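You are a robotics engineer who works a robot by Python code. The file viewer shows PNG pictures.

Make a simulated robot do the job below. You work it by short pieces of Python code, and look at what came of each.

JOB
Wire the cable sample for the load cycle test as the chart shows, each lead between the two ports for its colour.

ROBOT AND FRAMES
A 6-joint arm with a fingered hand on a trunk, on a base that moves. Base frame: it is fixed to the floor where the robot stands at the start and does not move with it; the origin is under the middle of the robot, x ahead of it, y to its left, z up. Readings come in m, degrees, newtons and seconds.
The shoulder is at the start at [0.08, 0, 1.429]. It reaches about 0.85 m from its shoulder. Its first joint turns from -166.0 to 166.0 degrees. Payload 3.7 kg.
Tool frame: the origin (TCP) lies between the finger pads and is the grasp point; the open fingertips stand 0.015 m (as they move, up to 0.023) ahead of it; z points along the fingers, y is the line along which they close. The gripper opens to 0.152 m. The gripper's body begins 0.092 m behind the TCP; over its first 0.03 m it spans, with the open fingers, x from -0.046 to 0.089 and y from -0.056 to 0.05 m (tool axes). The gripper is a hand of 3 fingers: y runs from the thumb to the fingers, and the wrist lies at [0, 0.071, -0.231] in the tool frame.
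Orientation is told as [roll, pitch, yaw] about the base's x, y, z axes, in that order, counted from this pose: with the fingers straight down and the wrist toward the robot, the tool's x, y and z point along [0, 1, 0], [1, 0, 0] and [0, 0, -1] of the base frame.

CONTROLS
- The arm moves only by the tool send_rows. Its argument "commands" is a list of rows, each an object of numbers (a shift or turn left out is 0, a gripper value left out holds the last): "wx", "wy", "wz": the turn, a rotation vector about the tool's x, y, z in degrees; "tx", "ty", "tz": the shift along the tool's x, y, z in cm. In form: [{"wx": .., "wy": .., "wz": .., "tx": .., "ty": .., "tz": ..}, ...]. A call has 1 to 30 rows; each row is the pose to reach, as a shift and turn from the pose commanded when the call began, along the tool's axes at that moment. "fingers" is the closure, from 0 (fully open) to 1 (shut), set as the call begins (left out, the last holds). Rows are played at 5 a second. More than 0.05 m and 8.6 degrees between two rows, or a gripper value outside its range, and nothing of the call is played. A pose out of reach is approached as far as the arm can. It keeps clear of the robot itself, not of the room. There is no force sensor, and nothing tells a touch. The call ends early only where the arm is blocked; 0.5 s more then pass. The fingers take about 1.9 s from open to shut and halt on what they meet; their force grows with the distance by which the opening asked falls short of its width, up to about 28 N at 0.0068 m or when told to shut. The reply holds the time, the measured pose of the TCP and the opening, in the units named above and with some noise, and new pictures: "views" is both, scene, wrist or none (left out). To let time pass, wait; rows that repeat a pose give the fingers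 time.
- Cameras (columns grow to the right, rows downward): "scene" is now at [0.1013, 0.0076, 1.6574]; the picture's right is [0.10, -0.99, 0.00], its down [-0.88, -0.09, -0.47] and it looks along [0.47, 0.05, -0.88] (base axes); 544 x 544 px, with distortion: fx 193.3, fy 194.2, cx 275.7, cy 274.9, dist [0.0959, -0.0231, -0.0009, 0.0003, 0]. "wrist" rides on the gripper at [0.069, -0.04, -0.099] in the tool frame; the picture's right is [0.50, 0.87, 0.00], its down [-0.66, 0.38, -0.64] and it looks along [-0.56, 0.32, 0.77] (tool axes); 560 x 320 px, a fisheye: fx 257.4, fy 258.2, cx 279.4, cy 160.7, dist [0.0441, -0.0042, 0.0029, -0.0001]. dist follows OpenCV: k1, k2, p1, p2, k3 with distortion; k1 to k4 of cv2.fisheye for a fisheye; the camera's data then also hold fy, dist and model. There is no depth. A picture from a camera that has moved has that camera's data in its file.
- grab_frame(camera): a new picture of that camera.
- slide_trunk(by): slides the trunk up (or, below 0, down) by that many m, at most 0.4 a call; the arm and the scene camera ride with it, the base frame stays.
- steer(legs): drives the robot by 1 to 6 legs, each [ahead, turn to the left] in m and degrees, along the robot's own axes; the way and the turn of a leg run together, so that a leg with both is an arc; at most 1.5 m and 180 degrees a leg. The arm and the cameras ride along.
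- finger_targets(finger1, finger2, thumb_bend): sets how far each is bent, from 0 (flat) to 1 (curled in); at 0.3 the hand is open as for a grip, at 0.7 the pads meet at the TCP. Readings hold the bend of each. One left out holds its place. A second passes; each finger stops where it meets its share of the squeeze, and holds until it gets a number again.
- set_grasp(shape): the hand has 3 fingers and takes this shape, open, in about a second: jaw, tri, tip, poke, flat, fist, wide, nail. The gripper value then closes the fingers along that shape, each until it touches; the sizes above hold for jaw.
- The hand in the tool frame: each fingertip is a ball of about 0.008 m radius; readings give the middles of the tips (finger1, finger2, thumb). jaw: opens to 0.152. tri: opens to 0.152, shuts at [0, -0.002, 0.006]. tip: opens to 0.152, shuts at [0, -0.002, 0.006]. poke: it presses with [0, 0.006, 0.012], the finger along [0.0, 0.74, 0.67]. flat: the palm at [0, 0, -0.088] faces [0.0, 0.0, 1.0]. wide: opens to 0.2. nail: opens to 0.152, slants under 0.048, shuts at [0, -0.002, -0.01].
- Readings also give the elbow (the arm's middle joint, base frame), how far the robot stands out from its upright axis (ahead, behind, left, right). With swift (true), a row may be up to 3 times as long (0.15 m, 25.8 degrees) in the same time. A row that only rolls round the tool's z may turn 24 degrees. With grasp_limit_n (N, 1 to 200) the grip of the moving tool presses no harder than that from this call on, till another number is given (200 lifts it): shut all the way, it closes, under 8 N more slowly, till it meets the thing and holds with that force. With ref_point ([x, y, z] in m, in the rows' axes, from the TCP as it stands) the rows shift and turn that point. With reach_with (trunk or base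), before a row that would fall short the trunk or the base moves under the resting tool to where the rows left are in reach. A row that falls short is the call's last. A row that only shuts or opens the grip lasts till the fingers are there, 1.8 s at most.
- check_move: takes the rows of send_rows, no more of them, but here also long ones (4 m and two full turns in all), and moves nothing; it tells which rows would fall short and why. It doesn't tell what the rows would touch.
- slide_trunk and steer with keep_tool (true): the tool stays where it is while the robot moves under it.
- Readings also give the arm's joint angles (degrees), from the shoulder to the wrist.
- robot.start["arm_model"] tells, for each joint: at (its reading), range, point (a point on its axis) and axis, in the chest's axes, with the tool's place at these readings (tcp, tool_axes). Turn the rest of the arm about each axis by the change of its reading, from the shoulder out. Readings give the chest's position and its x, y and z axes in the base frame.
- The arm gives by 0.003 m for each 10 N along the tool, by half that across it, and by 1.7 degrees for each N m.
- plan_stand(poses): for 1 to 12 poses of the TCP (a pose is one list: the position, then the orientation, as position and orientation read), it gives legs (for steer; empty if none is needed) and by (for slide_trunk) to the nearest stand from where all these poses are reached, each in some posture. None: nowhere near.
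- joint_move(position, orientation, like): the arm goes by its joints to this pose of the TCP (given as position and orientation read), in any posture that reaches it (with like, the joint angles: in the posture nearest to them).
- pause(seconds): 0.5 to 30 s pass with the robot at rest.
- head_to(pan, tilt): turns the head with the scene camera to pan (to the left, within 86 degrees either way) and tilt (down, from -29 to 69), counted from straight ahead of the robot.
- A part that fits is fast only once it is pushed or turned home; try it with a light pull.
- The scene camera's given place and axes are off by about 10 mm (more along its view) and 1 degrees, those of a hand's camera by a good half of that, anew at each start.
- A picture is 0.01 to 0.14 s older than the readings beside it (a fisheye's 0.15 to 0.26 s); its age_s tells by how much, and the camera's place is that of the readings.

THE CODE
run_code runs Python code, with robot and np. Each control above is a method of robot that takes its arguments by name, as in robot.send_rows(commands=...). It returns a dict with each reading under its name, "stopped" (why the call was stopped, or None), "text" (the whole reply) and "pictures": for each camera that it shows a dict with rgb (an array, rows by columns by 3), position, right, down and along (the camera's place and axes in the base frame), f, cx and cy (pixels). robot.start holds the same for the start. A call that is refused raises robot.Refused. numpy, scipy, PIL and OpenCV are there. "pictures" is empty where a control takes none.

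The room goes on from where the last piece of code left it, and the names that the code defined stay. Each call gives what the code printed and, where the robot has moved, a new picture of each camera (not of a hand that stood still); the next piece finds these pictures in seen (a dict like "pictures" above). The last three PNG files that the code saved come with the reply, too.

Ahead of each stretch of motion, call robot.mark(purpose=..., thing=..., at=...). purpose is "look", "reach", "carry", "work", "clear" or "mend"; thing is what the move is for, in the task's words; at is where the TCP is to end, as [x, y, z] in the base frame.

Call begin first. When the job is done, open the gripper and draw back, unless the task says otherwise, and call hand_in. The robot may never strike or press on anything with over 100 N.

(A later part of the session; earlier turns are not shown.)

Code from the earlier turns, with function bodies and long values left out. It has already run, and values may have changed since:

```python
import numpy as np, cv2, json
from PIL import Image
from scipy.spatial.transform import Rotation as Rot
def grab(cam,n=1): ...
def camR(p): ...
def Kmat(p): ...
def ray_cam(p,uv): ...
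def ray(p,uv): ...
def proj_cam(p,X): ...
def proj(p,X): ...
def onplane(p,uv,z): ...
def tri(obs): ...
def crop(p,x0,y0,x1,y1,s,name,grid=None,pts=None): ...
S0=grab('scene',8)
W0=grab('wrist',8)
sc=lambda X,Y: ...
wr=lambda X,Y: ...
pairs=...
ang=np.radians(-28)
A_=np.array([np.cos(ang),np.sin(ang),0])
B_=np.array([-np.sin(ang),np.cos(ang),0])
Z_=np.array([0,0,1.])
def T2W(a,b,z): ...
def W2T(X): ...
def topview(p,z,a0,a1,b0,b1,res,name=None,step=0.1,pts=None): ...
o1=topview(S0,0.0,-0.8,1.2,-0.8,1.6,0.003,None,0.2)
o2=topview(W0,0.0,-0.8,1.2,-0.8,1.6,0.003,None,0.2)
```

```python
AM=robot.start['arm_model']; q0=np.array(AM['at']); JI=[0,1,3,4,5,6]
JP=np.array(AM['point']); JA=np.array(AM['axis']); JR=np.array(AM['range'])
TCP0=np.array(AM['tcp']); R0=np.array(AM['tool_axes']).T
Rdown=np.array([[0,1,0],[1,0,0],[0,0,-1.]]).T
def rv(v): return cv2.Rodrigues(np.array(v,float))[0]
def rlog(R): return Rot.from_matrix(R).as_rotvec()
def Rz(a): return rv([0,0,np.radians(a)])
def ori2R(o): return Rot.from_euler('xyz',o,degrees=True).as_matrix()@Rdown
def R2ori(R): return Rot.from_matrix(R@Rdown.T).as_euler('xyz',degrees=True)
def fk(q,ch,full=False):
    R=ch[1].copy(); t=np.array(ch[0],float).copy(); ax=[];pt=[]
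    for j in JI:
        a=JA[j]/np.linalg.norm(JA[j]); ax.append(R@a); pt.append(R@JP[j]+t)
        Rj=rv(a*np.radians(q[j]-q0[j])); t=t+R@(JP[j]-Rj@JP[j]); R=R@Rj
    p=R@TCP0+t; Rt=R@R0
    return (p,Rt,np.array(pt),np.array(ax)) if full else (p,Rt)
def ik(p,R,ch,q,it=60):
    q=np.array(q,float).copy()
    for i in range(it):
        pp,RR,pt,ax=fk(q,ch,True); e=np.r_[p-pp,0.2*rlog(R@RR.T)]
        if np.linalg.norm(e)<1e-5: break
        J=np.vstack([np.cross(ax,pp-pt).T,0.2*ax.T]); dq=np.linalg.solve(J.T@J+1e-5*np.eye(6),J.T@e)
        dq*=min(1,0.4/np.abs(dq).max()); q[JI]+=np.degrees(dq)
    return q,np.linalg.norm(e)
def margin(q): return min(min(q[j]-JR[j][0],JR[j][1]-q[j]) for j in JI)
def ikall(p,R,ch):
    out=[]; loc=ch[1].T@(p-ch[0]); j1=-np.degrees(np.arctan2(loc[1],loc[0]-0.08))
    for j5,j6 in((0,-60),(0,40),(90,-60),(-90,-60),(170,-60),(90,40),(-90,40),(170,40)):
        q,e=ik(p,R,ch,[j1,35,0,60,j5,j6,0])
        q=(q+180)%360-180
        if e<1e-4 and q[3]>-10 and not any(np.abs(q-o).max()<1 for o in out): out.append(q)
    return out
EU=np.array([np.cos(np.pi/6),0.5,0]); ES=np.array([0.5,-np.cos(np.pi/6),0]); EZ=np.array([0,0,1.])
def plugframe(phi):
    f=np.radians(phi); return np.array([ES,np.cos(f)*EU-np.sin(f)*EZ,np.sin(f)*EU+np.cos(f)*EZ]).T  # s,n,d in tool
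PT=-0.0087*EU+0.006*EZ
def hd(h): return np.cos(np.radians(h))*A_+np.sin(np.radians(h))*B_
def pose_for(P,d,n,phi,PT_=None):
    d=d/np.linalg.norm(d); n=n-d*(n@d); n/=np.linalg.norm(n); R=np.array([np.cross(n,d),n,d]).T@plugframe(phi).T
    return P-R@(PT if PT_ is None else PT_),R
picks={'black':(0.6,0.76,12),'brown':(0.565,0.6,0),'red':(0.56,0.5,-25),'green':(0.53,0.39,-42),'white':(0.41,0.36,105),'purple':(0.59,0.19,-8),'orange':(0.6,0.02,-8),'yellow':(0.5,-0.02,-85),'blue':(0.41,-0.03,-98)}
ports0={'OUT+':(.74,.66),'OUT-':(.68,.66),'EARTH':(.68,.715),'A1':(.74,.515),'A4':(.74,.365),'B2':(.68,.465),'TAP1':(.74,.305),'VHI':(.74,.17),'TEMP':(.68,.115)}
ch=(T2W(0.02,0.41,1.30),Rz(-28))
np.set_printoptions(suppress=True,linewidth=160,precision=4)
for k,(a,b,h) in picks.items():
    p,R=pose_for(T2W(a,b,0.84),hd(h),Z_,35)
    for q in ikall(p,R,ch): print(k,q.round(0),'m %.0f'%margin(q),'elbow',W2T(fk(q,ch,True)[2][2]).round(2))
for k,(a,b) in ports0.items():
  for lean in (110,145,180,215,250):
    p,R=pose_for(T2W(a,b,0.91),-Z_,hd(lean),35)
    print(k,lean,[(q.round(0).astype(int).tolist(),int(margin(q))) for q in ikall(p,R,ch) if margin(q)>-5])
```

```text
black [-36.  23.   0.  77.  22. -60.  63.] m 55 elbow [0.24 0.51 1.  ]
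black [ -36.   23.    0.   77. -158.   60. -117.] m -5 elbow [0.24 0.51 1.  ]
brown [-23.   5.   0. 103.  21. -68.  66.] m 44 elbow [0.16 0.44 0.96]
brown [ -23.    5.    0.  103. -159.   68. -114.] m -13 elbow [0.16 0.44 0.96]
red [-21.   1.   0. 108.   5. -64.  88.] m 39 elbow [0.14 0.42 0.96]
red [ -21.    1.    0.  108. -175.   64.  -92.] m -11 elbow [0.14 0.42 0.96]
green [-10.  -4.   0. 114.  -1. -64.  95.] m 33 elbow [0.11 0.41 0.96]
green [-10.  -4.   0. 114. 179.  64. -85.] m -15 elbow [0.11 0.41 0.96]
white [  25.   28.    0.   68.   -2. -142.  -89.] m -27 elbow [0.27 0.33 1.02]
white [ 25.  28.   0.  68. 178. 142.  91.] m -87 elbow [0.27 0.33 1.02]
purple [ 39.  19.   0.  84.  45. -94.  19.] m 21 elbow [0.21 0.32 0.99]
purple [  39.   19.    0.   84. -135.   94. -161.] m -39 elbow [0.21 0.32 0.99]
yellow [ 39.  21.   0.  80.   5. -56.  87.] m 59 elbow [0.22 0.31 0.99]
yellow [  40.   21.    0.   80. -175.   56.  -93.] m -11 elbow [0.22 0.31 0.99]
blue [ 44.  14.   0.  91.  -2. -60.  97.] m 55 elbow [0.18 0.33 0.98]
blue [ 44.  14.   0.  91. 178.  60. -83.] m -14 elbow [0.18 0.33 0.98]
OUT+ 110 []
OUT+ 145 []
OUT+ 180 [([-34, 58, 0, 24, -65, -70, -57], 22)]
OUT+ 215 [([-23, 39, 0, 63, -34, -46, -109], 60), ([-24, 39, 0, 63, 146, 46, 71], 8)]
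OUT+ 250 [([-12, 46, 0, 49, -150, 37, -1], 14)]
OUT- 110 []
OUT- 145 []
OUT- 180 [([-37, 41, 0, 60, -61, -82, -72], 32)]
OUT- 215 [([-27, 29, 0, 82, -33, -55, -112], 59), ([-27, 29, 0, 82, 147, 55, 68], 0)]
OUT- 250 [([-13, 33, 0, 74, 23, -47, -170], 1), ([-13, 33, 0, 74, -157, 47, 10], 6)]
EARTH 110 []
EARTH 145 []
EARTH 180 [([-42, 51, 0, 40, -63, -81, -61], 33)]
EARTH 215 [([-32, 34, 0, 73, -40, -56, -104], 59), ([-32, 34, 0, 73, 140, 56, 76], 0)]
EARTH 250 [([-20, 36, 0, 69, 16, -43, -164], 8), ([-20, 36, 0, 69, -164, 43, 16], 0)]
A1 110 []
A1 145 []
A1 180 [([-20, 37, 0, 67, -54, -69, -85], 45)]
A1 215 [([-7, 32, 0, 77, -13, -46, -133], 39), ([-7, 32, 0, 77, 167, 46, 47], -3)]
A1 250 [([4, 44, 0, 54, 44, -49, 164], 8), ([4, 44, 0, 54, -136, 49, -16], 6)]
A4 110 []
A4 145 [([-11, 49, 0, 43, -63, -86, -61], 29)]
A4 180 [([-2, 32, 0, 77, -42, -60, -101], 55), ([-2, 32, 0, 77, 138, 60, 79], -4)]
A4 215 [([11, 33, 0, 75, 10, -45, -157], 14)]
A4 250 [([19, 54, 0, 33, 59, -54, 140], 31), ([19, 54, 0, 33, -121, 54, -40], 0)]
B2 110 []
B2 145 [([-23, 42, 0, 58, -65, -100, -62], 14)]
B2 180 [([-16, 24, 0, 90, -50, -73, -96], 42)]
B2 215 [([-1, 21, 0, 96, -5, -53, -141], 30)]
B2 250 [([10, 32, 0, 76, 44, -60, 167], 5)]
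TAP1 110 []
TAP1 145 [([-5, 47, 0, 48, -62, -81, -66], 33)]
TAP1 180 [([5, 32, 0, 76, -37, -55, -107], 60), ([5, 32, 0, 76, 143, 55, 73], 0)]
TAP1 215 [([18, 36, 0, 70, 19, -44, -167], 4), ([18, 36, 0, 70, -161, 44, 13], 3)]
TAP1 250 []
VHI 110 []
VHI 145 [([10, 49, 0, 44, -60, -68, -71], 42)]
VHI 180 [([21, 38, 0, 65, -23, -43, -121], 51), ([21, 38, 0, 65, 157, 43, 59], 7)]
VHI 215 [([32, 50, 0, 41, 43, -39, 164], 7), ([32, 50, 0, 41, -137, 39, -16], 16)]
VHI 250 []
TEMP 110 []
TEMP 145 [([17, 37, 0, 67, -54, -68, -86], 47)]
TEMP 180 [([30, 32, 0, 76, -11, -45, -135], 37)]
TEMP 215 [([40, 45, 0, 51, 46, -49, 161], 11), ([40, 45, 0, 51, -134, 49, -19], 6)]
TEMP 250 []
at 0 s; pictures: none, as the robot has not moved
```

```python
ports0.update({'TAP2':(.68,.305),'VLO':(.68,.17),'PROBE':(.68,.25)})
for nm,ch in (('here',(np.array([0,0,1.25]),np.eye(3))),('b.15',(T2W(0.03,0.15,1.27),Rz(-28)))):
  print(nm)
  for k in('white','purple','orange','yellow','blue'):
    a,b,h=picks[k]; p,R=pose_for(T2W(a,b,0.84),hd(h),Z_,35)
    for q in ikall(p,R,ch):
        if q[5]<0: print(k,q.round(0),'m %.0f'%margin(q),'elbow',W2T(fk(q,ch,True)[2][2]).round(2))
  for k in('TAP1','VHI','TAP2','VLO','PROBE','TEMP'):
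    a,b=ports0[k]
    for lean in (160,180,200,220,240):
      p,R=pose_for(T2W(a,b,0.91),-Z_,hd(lean),35)
      print(k,lean,[(q.round(0).astype(int).tolist(),int(margin(q))) for q in ikall(p,R,ch) if margin(q)>-5 and q[5]<0])
crop(W0,135,200,275,290,11,'a.png',10); crop(W0,310,120,400,240,9,'b.png',10)
```

```text
here
white [   6.   33.    0.   72.   42. -131.  -20.] m -16 elbow [0.27 0.12 0.98]
purple [  9.  13.   0. 103.  18. -75.  71.] m 40 elbow [0.18 0.07 0.93]
orange [ 37.  13.   0. 104.  34. -86.  49.] m 29 elbow [0.18 0.02 0.92]
yellow [ 11.  14.   0. 102. -33. -84. 138.] m 31 elbow [0.18 0.07 0.93]
blue [  8.   7.   0. 112. -41. -95. 148.] m 20 elbow [0.14 0.06 0.92]
TAP1 160 []
TAP1 180 []
TAP1 200 [([-1, 52, 0, 47, -51, -58, -88], 45)]
TAP1 220 [([6, 48, 0, 57, -26, -45, -118], 54)]
TAP1 240 [([12, 51, 0, 50, 9, -38, -156], 16)]
VHI 160 []
VHI 180 [([7, 47, 0, 59, -55, -72, -85], 43)]
VHI 200 [([13, 41, 0, 71, -36, -58, -109], 56)]
VHI 220 [([20, 40, 0, 72, -8, -49, -139], 33)]
VHI 240 [([26, 46, 0, 60, 25, -47, -173], -1)]
TAP2 160 []
TAP2 180 [([-9, 50, 0, 52, -61, -83, -74], 32)]
TAP2 200 [([-4, 40, 0, 72, -48, -69, -96], 46)]
TAP2 220 [([3, 37, 0, 79, -25, -56, -121], 51)]
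TAP2 240 [([10, 39, 0, 75, 5, -50, -151], 20)]
VLO 160 [([0, 46, 0, 60, -64, -94, -73], 20)]
VLO 180 [([4, 36, 0, 80, -54, -80, -93], 35)]
VLO 200 [([11, 31, 0, 90, -35, -66, -113], 48)]
VLO 220 [([19, 30, 0, 91, -8, -58, -139], 33)]
VLO 240 [([26, 35, 0, 83, 21, -57, -167], 4)]
PROBE 160 [([-7, 59, 0, 34, -64, -94, -57], 20)]
PROBE 180 [([-4, 43, 0, 67, -58, -82, -83], 32)]
PROBE 200 [([2, 36, 0, 81, -43, -68, -104], 46)]
PROBE 220 [([9, 33, 0, 85, -18, -57, -128], 43)]
PROBE 240 [([17, 36, 0, 80, 11, -53, -158], 14)]
TEMP 160 [([6, 41, 0, 70, -62, -92, -79], 23)]
TEMP 180 [([10, 33, 0, 87, -50, -77, -98], 37)]
TEMP 200 [([18, 29, 0, 94, -28, -65, -120], 50)]
TEMP 220 [([26, 29, 0, 93, 0, -58, -146], 25)]
TEMP 240 [([33, 35, 0, 82, 28, -59, -174], -1)]
b.15
white [  -9.   20.    0.   89.   39. -143.  -29.] m -28 elbow [0.26 0.17 0.96]
purple [ -1.   3.   0. 112.  29. -80.  56.] m 35 elbow [0.16 0.15 0.93]
orange [ 28.  11.   0. 102.  43. -94.  33.] m 21 elbow [0.2  0.1  0.94]
yellow [  1.   5.   0. 110. -23. -76. 124.] m 37 elbow [0.17 0.15 0.93]
blue [  1.  -4.   0. 120. -31. -82. 135.] m 27 elbow [0.12 0.15 0.93]
TAP1 160 [([-29, 54, 0, 40, -64, -89, -61], 25)]
TAP1 180 [([-25, 40, 0, 68, -56, -76, -85], 39)]
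TAP1 200 [([-19, 34, 0, 80, -38, -62, -107], 53)]
TAP1 220 [([-11, 33, 0, 81, -11, -51, -135], 36)]
TAP1 240 [([-4, 37, 0, 73, 20, -50, -168], 4)]
VHI 160 [([-16, 40, 0, 67, -60, -84, -79], 30)]
VHI 180 [([-10, 33, 0, 82, -46, -69, -100], 45)]
VHI 200 [([-2, 30, 0, 87, -22, -57, -124], 47)]
VHI 220 [([5, 32, 0, 83, 8, -52, -154], 17)]
VHI 240 [([11, 39, 0, 70, 36, -55, 175], -3)]
TAP2 160 [([-32, 40, 0, 67, -65, -98, -72], 16)]
TAP2 180 [([-29, 30, 0, 86, -56, -83, -90], 31)]
TAP2 200 [([-22, 25, 0, 96, -38, -69, -110], 46)]
TAP2 220 [([-13, 24, 0, 98, -12, -59, -135], 36)]
TAP2 240 [([-5, 27, 0, 92, 18, -58, -164], 8)]
VLO 160 [([-18, 30, 0, 87, -60, -90, -86], 24)]
VLO 180 [([-12, 23, 0, 99, -45, -75, -104], 39)]
VLO 200 [([-3, 20, 0, 103, -21, -63, -127], 43)]
VLO 220 [([6, 22, 0, 100, 8, -59, -154], 17)]
VLO 240 []
PROBE 160 [([-27, 35, 0, 77, -64, -96, -78], 19)]
PROBE 180 [([-22, 27, 0, 93, -52, -80, -96], 34)]
PROBE 200 [([-14, 22, 0, 101, -32, -67, -117], 46)]
PROBE 220 [([-5, 22, 0, 100, -4, -59, -143], 29)]
PROBE 240 [([2, 27, 0, 92, 25, -60, -171], 1)]
TEMP 160 [([-11, 28, 0, 91, -57, -86, -91], 29)]
TEMP 180 [([-4, 22, 0, 101, -39, -71, -110], 43)]
TEMP 200 [([5, 20, 0, 103, -13, -61, -134], 38)]
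TEMP 220 [([14, 24, 0, 98, 16, -60, -162], 10)]
TEMP 240 [([20, 31, 0, 85, 40, -65, 173], -1)]
at 0 s; pictures: a.png, b.png
```

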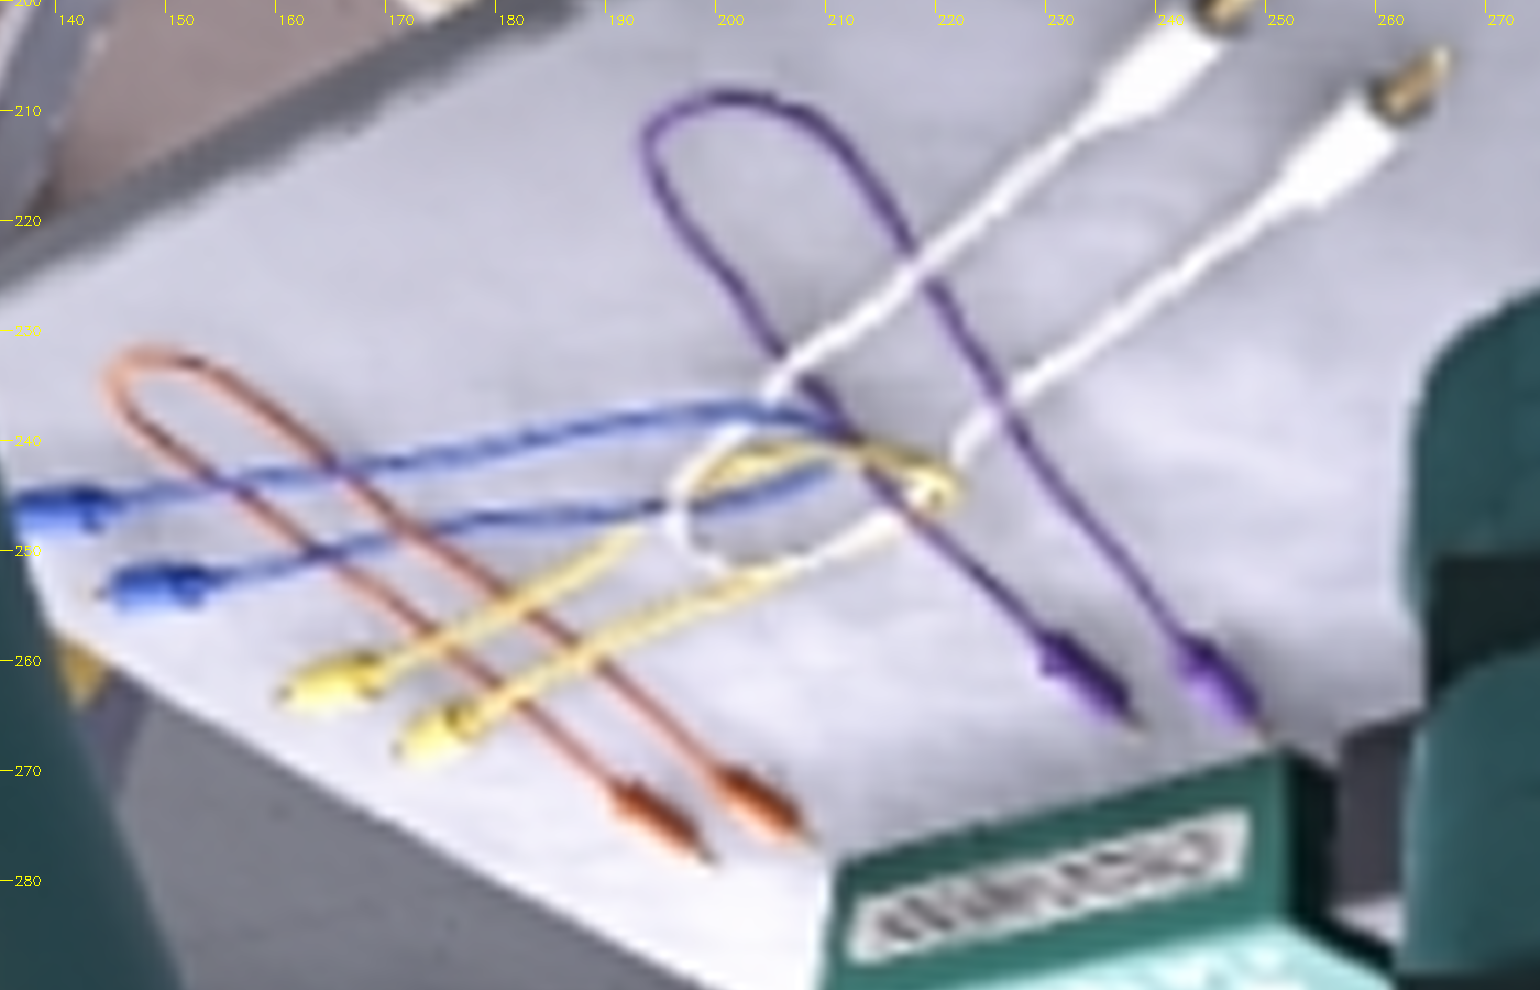

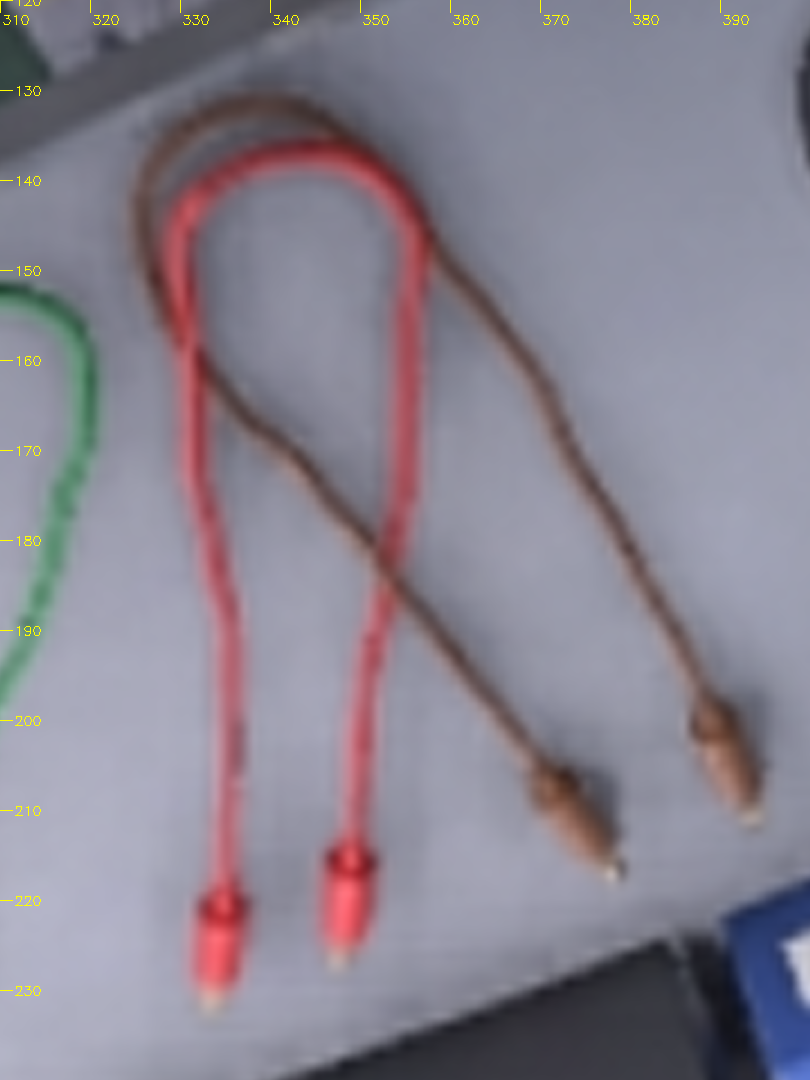

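```python
ps=[]
for i in range(6):
    r=robot.grab_frame(camera='wrist'); p=r['pictures']['wrist']; ps.append(np.r_[p['position'],p['right'],p['along'],p['age_s']])
print(np.array(ps)); print(r['text'], r.keys())
def chest(r): return (np.array(r['chest position']),np.array(r['chest axes']).T)
p,R=fk(robot.start['joint angles'],chest(robot.start)); print(p,R2ori(R))
# hover above red for keep_tool drive
ph,Rh=pose_for(T2W(0.53,0.50,1.0),hd(-25),Z_,35)
for zc in (1.43,1.36,1.3):
  print(zc)
  for (a,b,h) in((0,0,0),(0,0,30),(0,0,61),(0.005,0.2,61),(0.01,0.41,61),(0.01,0.41,15),(0.01,0.41,-28)):
    ch=(T2W(a,b,zc),Rz(h)); print((a,b,h),[(q.round(0).astype(int).tolist(),int(margin(q))) for q in ikall(ph,Rh,ch) if q[5]<0])
```

```text
[[ 0.3671  0.51    1.1762  0.8665  0.4991  0.0007  0.3215 -0.5571 -0.7657  0.23  ]
 [ 0.3671  0.51    1.1762  0.8665  0.4991  0.0007  0.3215 -0.5571 -0.7657  0.23  ]
 [ 0.3671  0.51    1.1762  0.8665  0.4991  0.0007  0.3215 -0.5571 -0.7657  0.23  ]
 [ 0.3671  0.51    1.1762  0.8665  0.4991  0.0007  0.3215 -0.5571 -0.7657  0.23  ]
 [ 0.3671  0.51    1.1762  0.8665  0.4991  0.0007  0.3215 -0.5571 -0.7657  0.23  ]
 [ 0.3671  0.51    1.1762  0.8665  0.4991  0.0007  0.3215 -0.5571 -0.7657  0.23  ]]
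taken dict_keys(['stopped', 'text', 'taken', 'pictures'])
[0.4058 0.4413 1.0768] [ 0.0604 -0.058   0.0266]
1.43
(0, 0, 0) []
(0, 0, 30) [([3, 52, 0, 28, -30, -43, 139], 25), ([3, 65, 0, -1, -44, -30, 155], -3)]
(0, 0, 61) []
(0.005, 0.2, 61) [([55, 22, 0, 86, -6, -63, 103], 52)]
(0.01, 0.41, 61) [([85, 9, 0, 105, 16, -71, 73], 42)]
(0.01, 0.41, 15) [([33, 0, 0, 116, 12, -72, 79], 31)]
(0.01, 0.41, -28) [([-22, -1, 0, 117, 3, -71, 90], 30)]
1.36
(0, 0, 0) [([-32, 52, 0, 44, -27, -59, 134], 38)]
(0, 0, 30) [([3, 49, 0, 51, -23, -60, 128], 44)]
(0, 0, 61) [([38, 53, 0, 41, -22, -54, 125], 39)]
(0.005, 0.2, 61) [([55, 25, 0, 96, -6, -76, 101], 38)]
(0.01, 0.41, 61) [([85, 14, 0, 115, 16, -85, 77], 29)]
(0.01, 0.41, 15) [([33, 6, 0, 126, 11, -88, 82], 21)]
(0.01, 0.41, -28) [([-22, 5, 0, 127, 3, -87, 91], 19)]
1.3
(0, 0, 0) [([-32, 53, 0, 55, -25, -69, 128], 43)]
(0, 0, 30) [([3, 51, 0, 60, -21, -70, 123], 44)]
(0, 0, 61) [([38, 54, 0, 52, -19, -65, 121], 49)]
(0.005, 0.2, 61) [([55, 30, 0, 102, -6, -87, 100], 27)]
(0.01, 0.41, 61) [([85, 20, 0, 121, 16, -97, 81], 17)]
(0.01, 0.41, 15) [([33, 13, 0, 133, 12, -101, 85], 13)]
(0.01, 0.41, -28) [([-22, 12, 0, 134, 3, -101, 92], 13)]
at 0 s; pictures: none, as the robot has not moved
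```

```python
ST={'p':np.array([0.4053,0.4412,1.0763]),'R':Rdown.copy(),'r':robot.start}
LOG=[]
def rd_pose(r): return np.array(r['position']),ori2R(r['orientation'])
def mkrows(poses):
    rows=[]
    for p,R in poses:
        t=ST['R'].T@(p-ST['p'])*100; w=np.degrees(rlog(ST['R'].T@R))
        rows.append(dict(tx=float(t[0]),ty=float(t[1]),tz=float(t[2]),wx=float(w[0]),wy=float(w[1]),wz=float(w[2])))
    return rows
def show(r):
    p,R=rd_pose(r); print('t',r['time'],'stopped',r['stopped'],'tcp',W2T(p),'err mm',(W2T(p-ST['p'])*1000).round(1),'rot',np.degrees(W2T(rlog(R@ST['R'].T))).round(1),'q',r['joint angles'],'w',r['grip_width'],'bend',r['bend'],'chz',r['chest position'][2])
def send(poses,quiet=False,**kw):
    r=robot.send_rows(commands=mkrows(poses),**kw)
    ST['p'],ST['R']=poses[-1][0].copy(),poses[-1][1].copy(); ST['r']=r; LOG.append({k:v for k,v in r.items() if k!='pictures'})
    if not quiet: show(r)
    if r['stopped']: print('STOPPED',r['text'])
    return r
def resample(dense,dp=0.04,da=7.5,ease=True):
    P=np.array([p for p,R in dense]); c=[0]
    for i in range(1,len(dense)):
        c.append(c[-1]+max(np.linalg.norm(P[i]-P[i-1])/dp,np.degrees(np.linalg.norm(rlog(dense[i][1]@dense[i-1][1].T)))/da,1e-9))
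    c=np.array(c); L=c[-1]
    if ease and L>1.5:
        n=int(np.ceil(L+1)); w=np.ones(n); w[0]=w[-1]=0.5
    else: n=max(1,int(np.ceil(L))); w=np.ones(n)
    s=np.cumsum(w)/w.sum()*L; out=[]
    for x in s:
        i=min(max(np.searchsorted(c,x),1),len(c)-1); f=min(1,(x-c[i-1])/(c[i]-c[i-1]))
        out.append((P[i-1]+f*(P[i]-P[i-1]),rv(f*rlog(dense[i][1]@dense[i-1][1].T))@dense[i-1][1]))
    return out
def jpath(qa,qb,ch,n=60): return [fk(qa+(qb-qa)*s,ch) for s in np.linspace(0,1,n)]
def snap(n=4):
    p=grab('wrist',n); p['r']={k:v for k,v in ST['r'].items() if k not in('pictures','text')}; p['cmd']=(ST['p'].copy(),ST['R'].copy()); return p
W0['r']={k:v for k,v in robot.start.items() if k not in('pictures','text')}; W0['cmd']=(ST['p'].copy(),ST['R'].copy())
ch=chest(robot.start); qa=np.array(robot.start['joint angles']); qa[5]=-114.9
ph,Rh=pose_for(T2W(0.53,0.50,1.07),hd(-25),Z_,35)
qb,e=ik(ph,Rh,ch,[-32,52,0,44,-27,-59,134]); print(qb,e)
D=jpath(qa,qb,ch,61)
for p,R in D[::10]: print(W2T(p),R2ori(R).round(0))
robot.mark(purpose='reach',thing='red lead, first plug',at=ph.tolist())
V=[W0]
for seg in (D[:31],D[30:]):
    r=send(resample(seg)); V.append(snap())
Image.fromarray(np.vstack([cv2.resize(v['rgb'],None,fx=2.5,fy=2.5,interpolation=cv2.INTER_CUBIC) for v in V[1:]])).save('a.png')
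```

```text
[-31.6362  52.1506   0.      44.0378 -27.0391 -58.9106 133.8445] 5.6778145241400403e-08
[0.1513 0.5813 1.0766] [ 0. -0. -0.]
[0.2304 0.5807 1.0556] [ -5. -14. -18.]
[0.3053 0.5714 1.047 ] [ -3. -27. -37.]
[0.3729 0.5559 1.0476] [  7. -37. -59.]
[0.4325 0.5373 1.0545] [ 24. -40. -85.]
[0.4846 0.518  1.0658] [  40.  -35. -109.]
[0.5301 0.5    1.0806] [  51.  -24. -125.]
t 2.5 stopped None tcp [0.3729 0.5577 1.0469] err mm [ 0.1  1.7 -0.7] rot [0.2 0.1 0.1] q [-39.8, 61.3, 0.0, 31.0, 2.6, -86.1, 94.4] w 0.1521 bend [0.3, 0.3, 0.3] chz 1.43
t 4.7 stopped None tcp [0.5316 0.5009 1.0804] err mm [ 1.5  0.9 -0.2] rot [0.3 0.  0.2] q [-31.5, 51.9, 0.0, 44.6, -26.8, -58.9, 133.6] w 0.1521 bend [0.3, 0.3, 0.3] chz 1.43
at 5 s; pictures: scene, wrist, a.png
```

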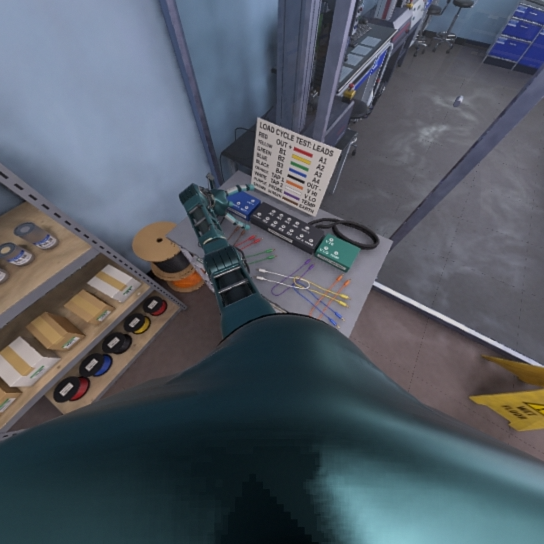

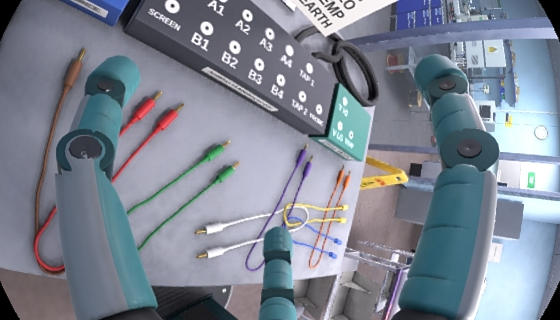

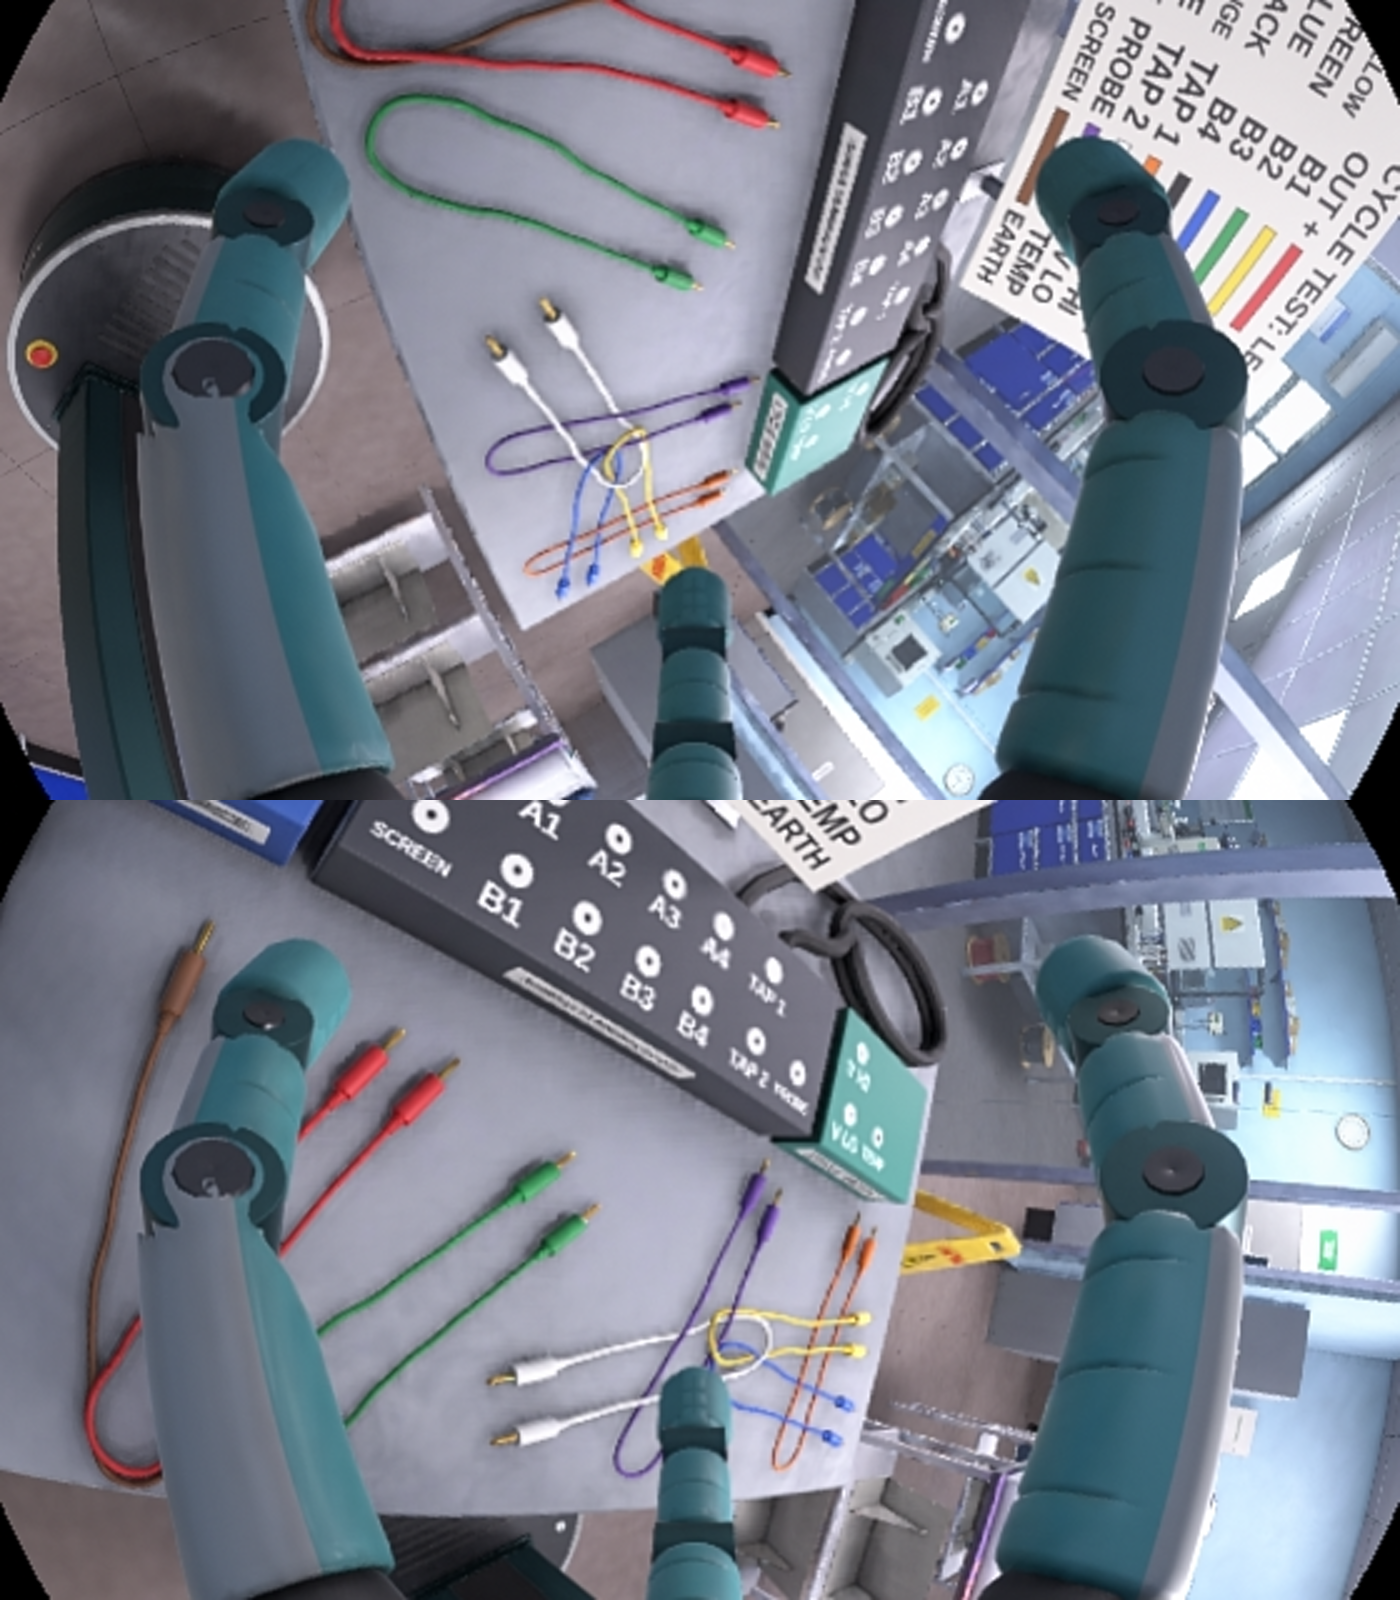

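```python
crop(V[1],180,0,400,250,6,'a.png',10); crop(V[2],60,0,380,280,5,'b.png',10); crop(V[2],110,75,250,200,10,'c.png',10)
```

```text
at 5 s; pictures: a.png, b.png, c.png
```

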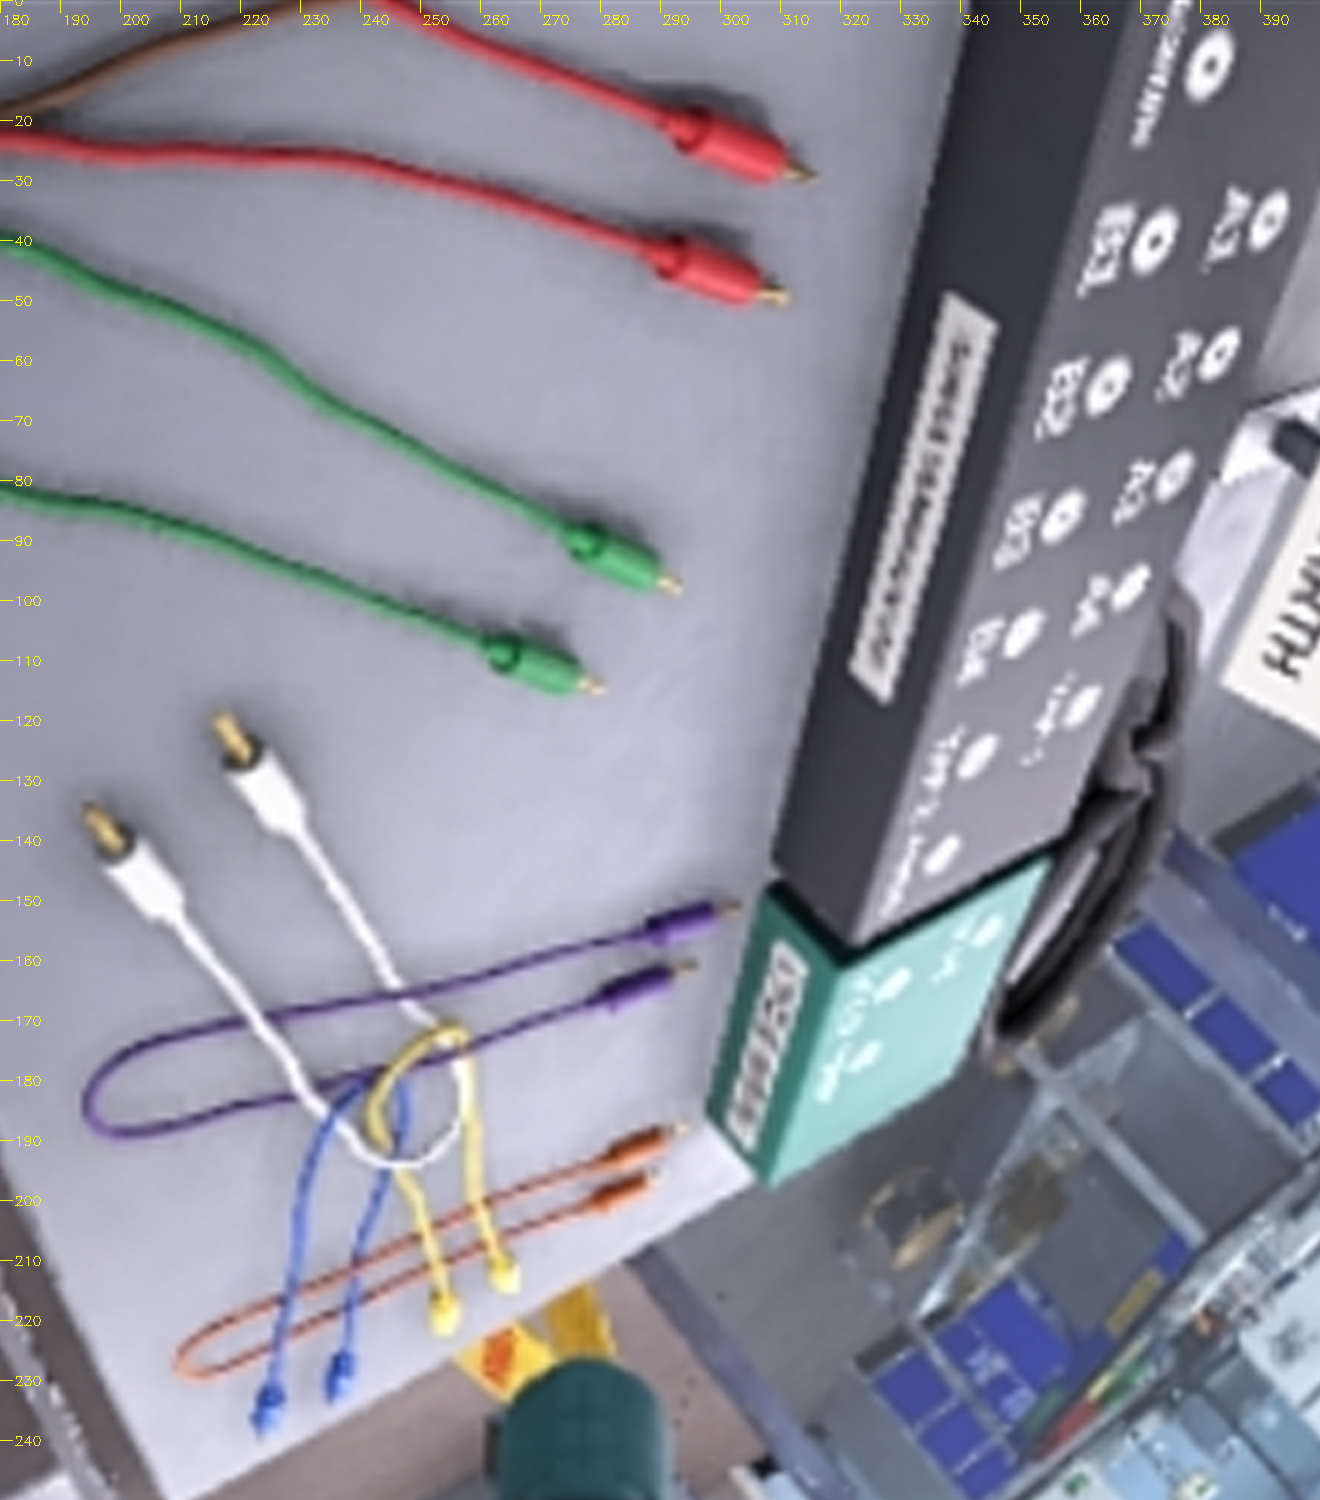

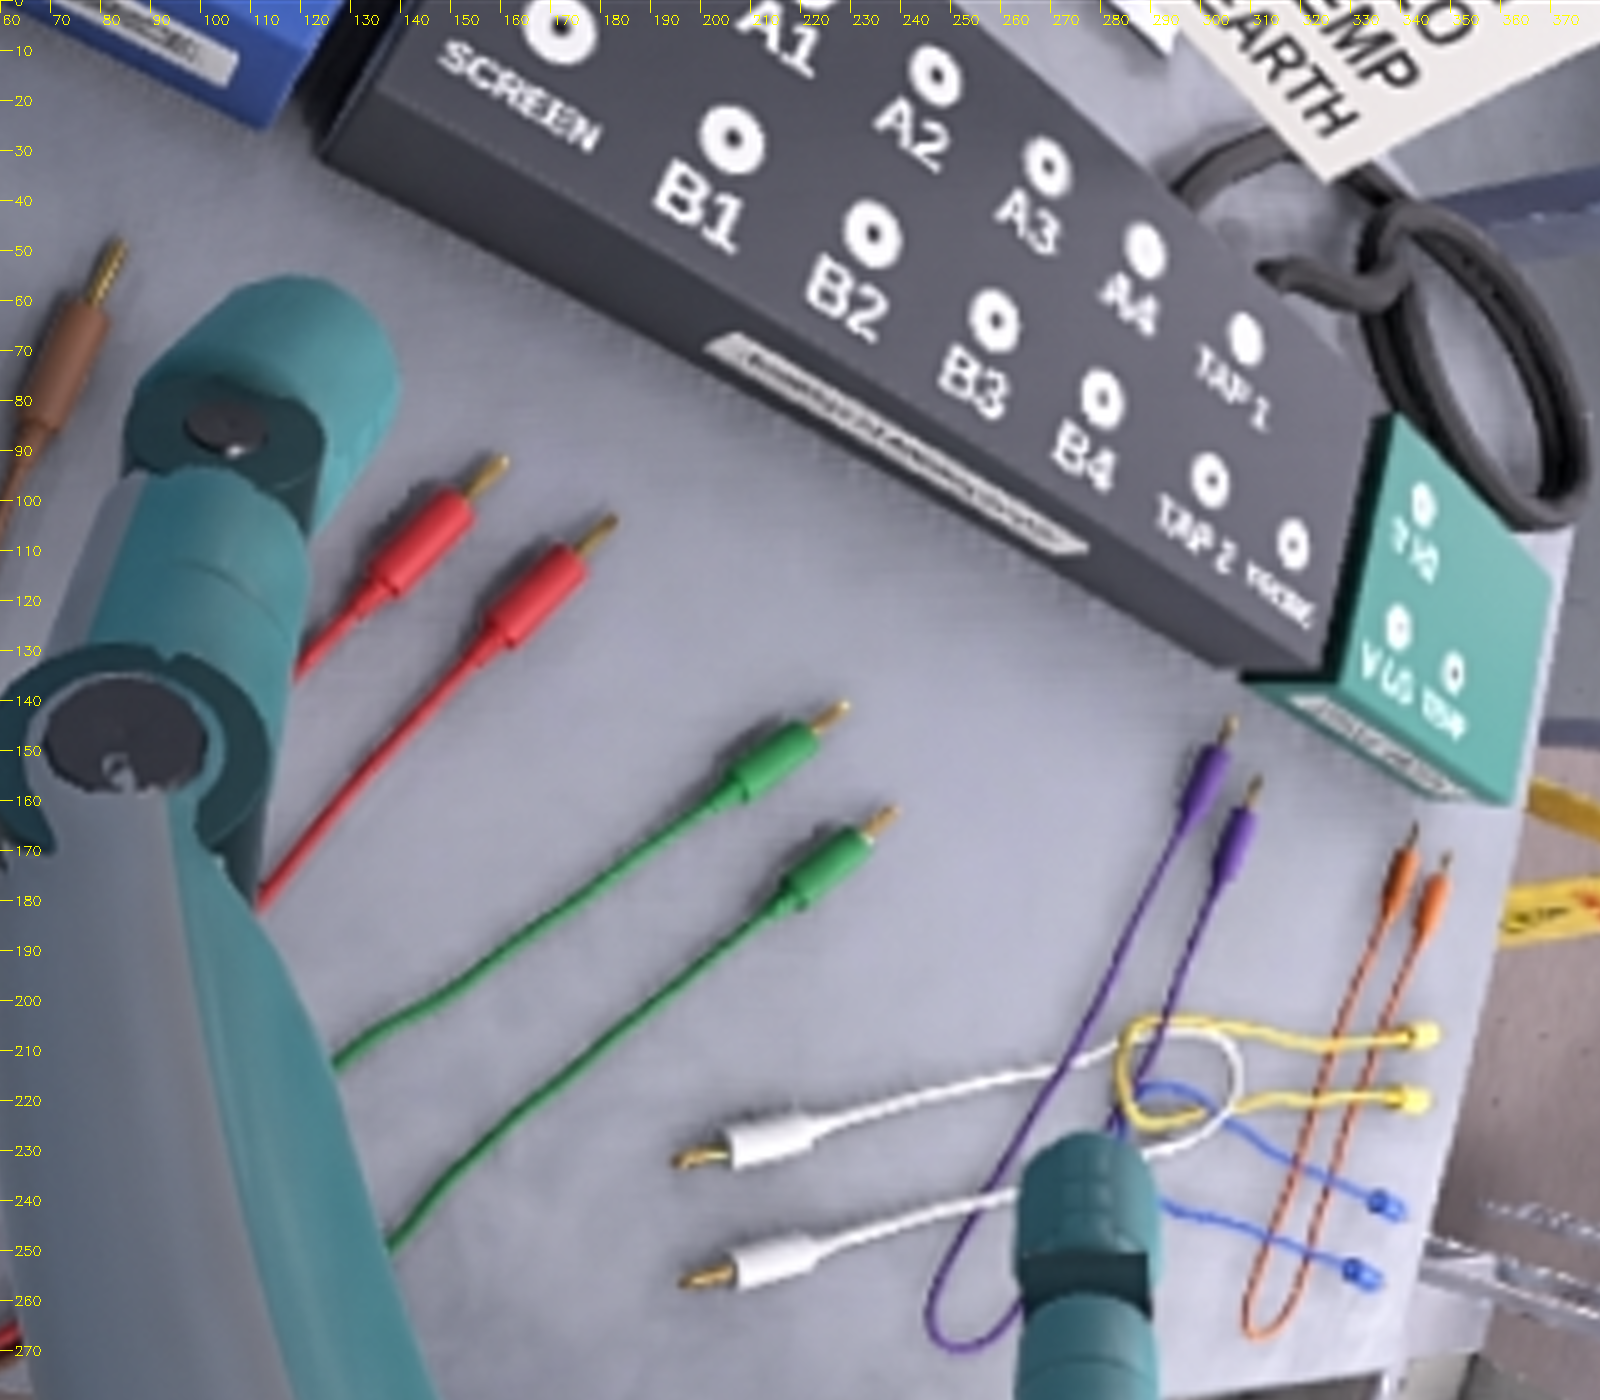

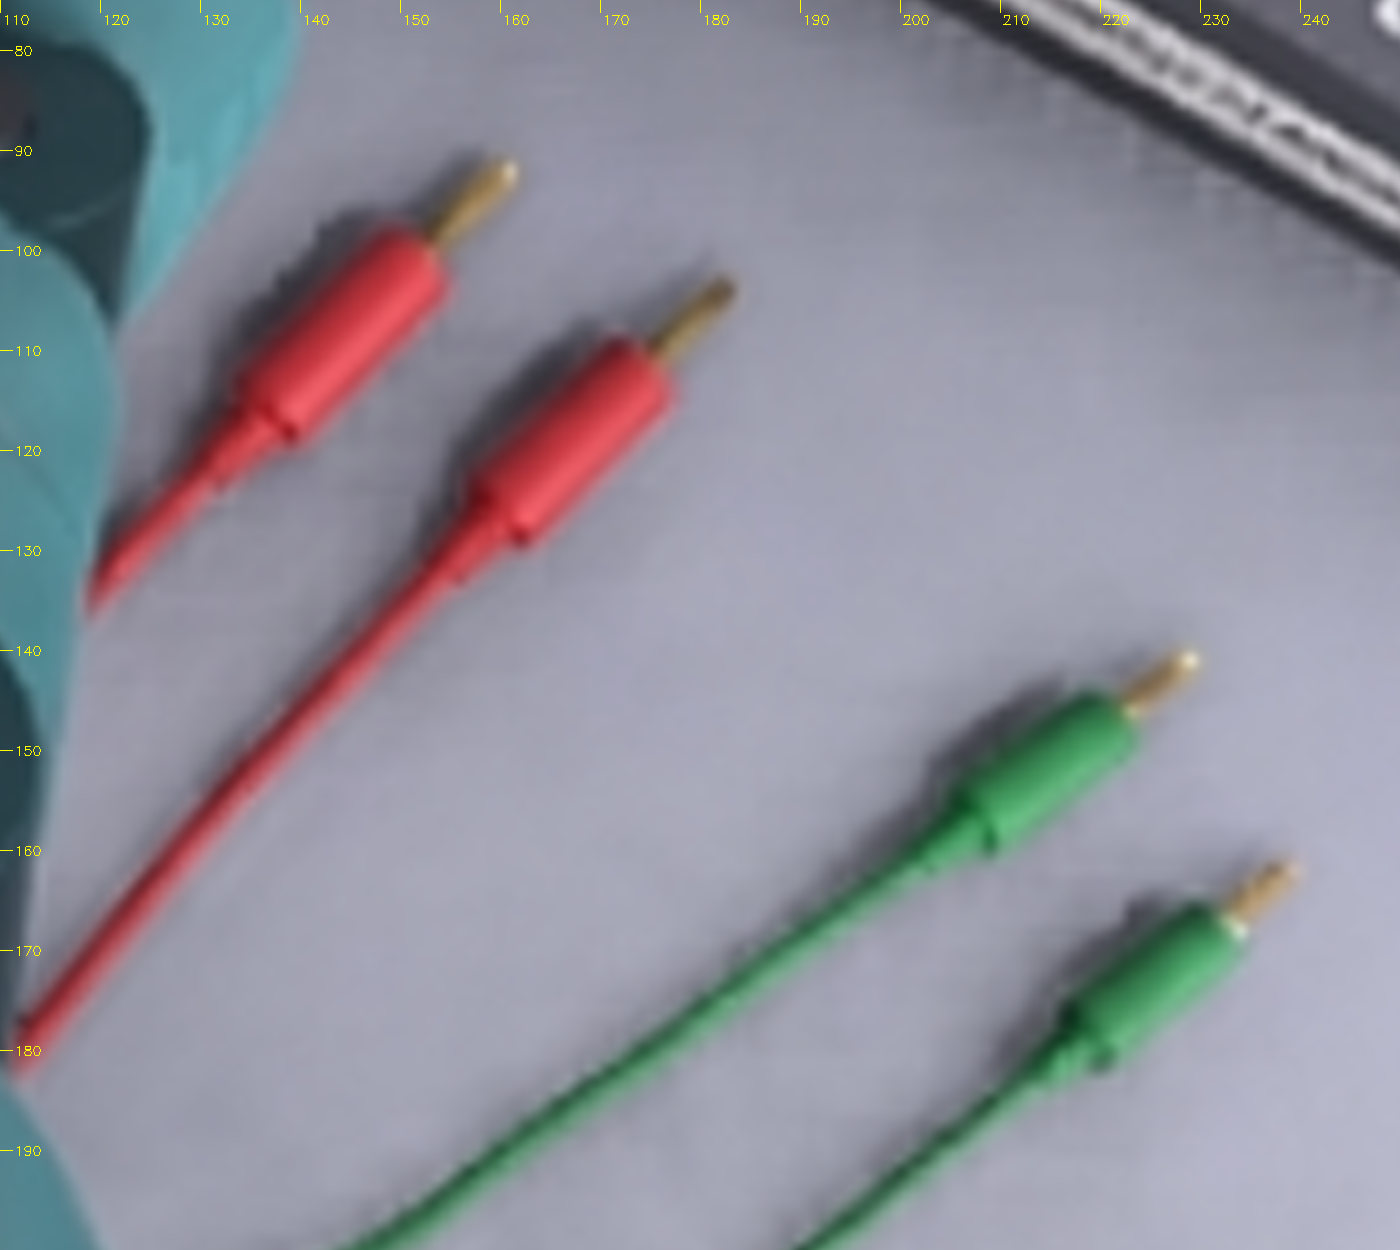

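```python
for v in V:
    p,R=rd_pose(v['r']); pf,Rf=fk(v['r']['joint angles'],chest(v['r'])); pc,Rc=v['cmd']
    print('cam in tool(rd)',R.T@(v['position']-p),np.degrees(rlog(R.T@camR(v))),'| fk-rd',(pf-p)*1000,np.degrees(rlog(Rf@R.T)).round(2),'| fk-cmd',(pf-pc)*1000)
f0=lambda X,Y:(130+X/5,100+Y/5); f1=lambda X,Y:(180+X/6,Y/6); f2=lambda X,Y:(60+X/5,Y/5)
raw={'SCREEN':[(1250,768),(1209,65),(560,26)],'B1':[(1153,802),(1155,242),(733,139)],'A1':[(1182,840),(1269,220),None],'B2':[(1063,828),(1107,385),(873,233)],'A2':[(1098,866),(1218,355),(936,75)],
'B3':[(974,855),(1062,516),(995,320)],'A3':[(1014,890),(1174,476),(1047,166)],'B4':[(886,880),(1022,634),(1102,398)],'A4':[(932,912),(1130,587),(1145,250)],'TAP1':[(845,936),(1080,705),(1246,338)],
'TAP2':[None,(978,756),(1211,479)],'PROBE':[None,(941,855),(1293,543)],'VHI':[None,(986,932),(1423,505)],'VLO':[(600,940),(892,983),(1398,627)],'TEMP':[(530,963),(861,1057),(1454,672)],
'red1':[(1089,633),(812,178),(503,461)],'red2':[(1018,657),(785,298),(612,519)],'green1':[(827,700),(678,587),(845,706)],'green2':[None,(601,688),(893,811)],'white1':[(680,527),(222,716),(676,1161)],'white2':[(600,484),(90,808),(683,1282)],
'brown1':[(1319,553),None,(120,241)],'purple1':[(597,835),(738,907),(1233,719)],'purple2':[(541,830),(693,964),(1258,778)],'orange1':[(392,882),(686,1128),(1416,827)],'orange2':[(349,890),(662,1173),(1447,856)],'chart':[(903,995),(1222,685),(1327,182)]}
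OBS=[(i,k,np.array(f(*o[i]))) for k,o in raw.items() for i,f in enumerate((f0,f1,f2)) if o[i]]
for k in raw:
    X,e=tri([(V[i],uv) for i,kk,uv in OBS if kk==k]); print(k,W2T(X),e)
```

```text
cam in tool(rd) [ 0.0667 -0.0394 -0.1008] [-36.2606 -20.9137  57.5175] | fk-rd [-0.7343 -2.0112  1.383 ] [ 0.06 -0.06  0.03] | fk-cmd [0.4657 0.0888 0.483 ]
cam in tool(rd) [ 0.0693 -0.0403 -0.0992] [-36.3256 -20.934   57.3664] | fk-rd [ 0.2511 -0.6066 -0.032 ] [ 0.01  0.04 -0.  ] | fk-cmd [ 1.1254  0.892  -0.7296]
cam in tool(rd) [ 0.0685 -0.0395 -0.0998] [-36.2713 -20.9104  57.4937] | fk-rd [-1.0323 -1.0342  0.3499] [-0.04 -0.01 -0.09] | fk-cmd [ 0.7245 -0.928   0.1818]
SCREEN [0.7118 0.5403 0.8634] [array([ 1.1, -0.1]), array([ 0.1, -1.1]), array([2.7, 2.2])]
B1 [0.7104 0.484  0.8643] [array([0.3, 0.1]), array([ 0.2, -1.4]), array([1.7, 1.6])]
A1 [0.7825 0.4789 0.8584] [array([-0.1,  0.5]), array([-0.5, -0.5])]
B2 [0.7119 0.4316 0.8622] [array([0.2, 0.3]), array([-0.1, -1.4]), array([1.3, 1.2])]
A2 [0.7783 0.4294 0.8598] [array([0.4, 0.2]), array([-0.1, -1.4]), array([1.6, 1.4])]
B3 [0.7119 0.3791 0.8617] [array([0.3, 0.1]), array([-0.1, -1.2]), array([1.6, 1.2])]
A3 [0.7789 0.3765 0.8591] [array([0.6, 0.2]), array([-0.5, -1.2]), array([1.7, 1.1])]
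B4 [0.7131 0.3249 0.8606] [array([ 0.7, -0.2]), array([-0.4, -1. ]), array([2.1, 1.1])]
A4 [0.7798 0.3225 0.8579] [array([0.7, 0. ]), array([-0.7, -1. ]), array([1.9, 0.9])]
TAP1 [0.778  0.2619 0.859 ] [array([ 0.3, -0.1]), array([-0.1, -0.9]), array([1.4, 0.9])]
TAP2 [0.7097 0.2685 0.8638] [array([ 0.2, -1.1]), array([1., 1.])]
PROBE [0.7096 0.2124 0.8631] [array([ 0.2, -1.3]), array([1.2, 1.1])]
VHI [0.7724 0.1234 0.8621] [array([ 0.1, -1.2]), array([1.1, 0.9])]
VLO [0.7133 0.1188 0.857 ] [array([0.1, 0.8]), array([-0.8, -1.4]), array([0.9, 0.6])]
TEMP [0.7121 0.0624 0.8594] [array([ 0.2, -0.5]), array([ 0.2, -1. ]), array([1.6, 1. ])]
red1 [0.6134 0.4936 0.8137] [array([0.8, 0. ]), array([-0.3, -1.6]), array([2.6, 1.6])]
red2 [0.6116 0.4558 0.8134] [array([ 0.9, -0.1]), array([-0.2, -1.5]), array([2.6, 1.6])]
green1 [0.5868 0.359  0.8153] [array([ 0.7, -0.6]), array([ 0.2, -1.2]), array([2.3, 1.4])]
green2 [0.5587 0.3316 0.8173] [array([ 0.3, -1.8]), array([1.5, 1.5])]
white1 [0.4308 0.3755 0.8159] [array([ 1.3, -1.2]), array([ 0.4, -1.2]), array([3.1, 1.7])]
white2 [0.3906 0.3621 0.8154] [array([ 1.2, -1.3]), array([ 0.6, -1.5]), array([3.1, 1.9])]
brown1 [0.6242 0.6154 0.8119] [array([ 1.9, -0.4]), array([3., 2.])]
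purple1 [0.6512 0.1624 0.8129] [array([ 0.6, -0.8]), array([ 0.1, -0.9]), array([2.1, 1.1])]
purple2 [0.6331 0.1327 0.8105] [array([ 0.6, -0.7]), array([-0.1, -1. ]), array([2.2, 1.1])]
orange1 [ 0.6517 -0.015   0.8101] [array([ 0.7, -0.4]), array([-0.6, -1.2]), array([2.3, 0.9])]
orange2 [ 0.6441 -0.0515  0.8115] [array([ 0.4, -0.8]), array([ 0.3, -1.2]), array([1.9, 1.2])]
chart [0.8521 0.262  0.8804] [array([-0.2,  0.7]), array([-0.1, -1.3]), array([0.2, 0.8])]
at 5 s; pictures: none, as the robot has not moved
```

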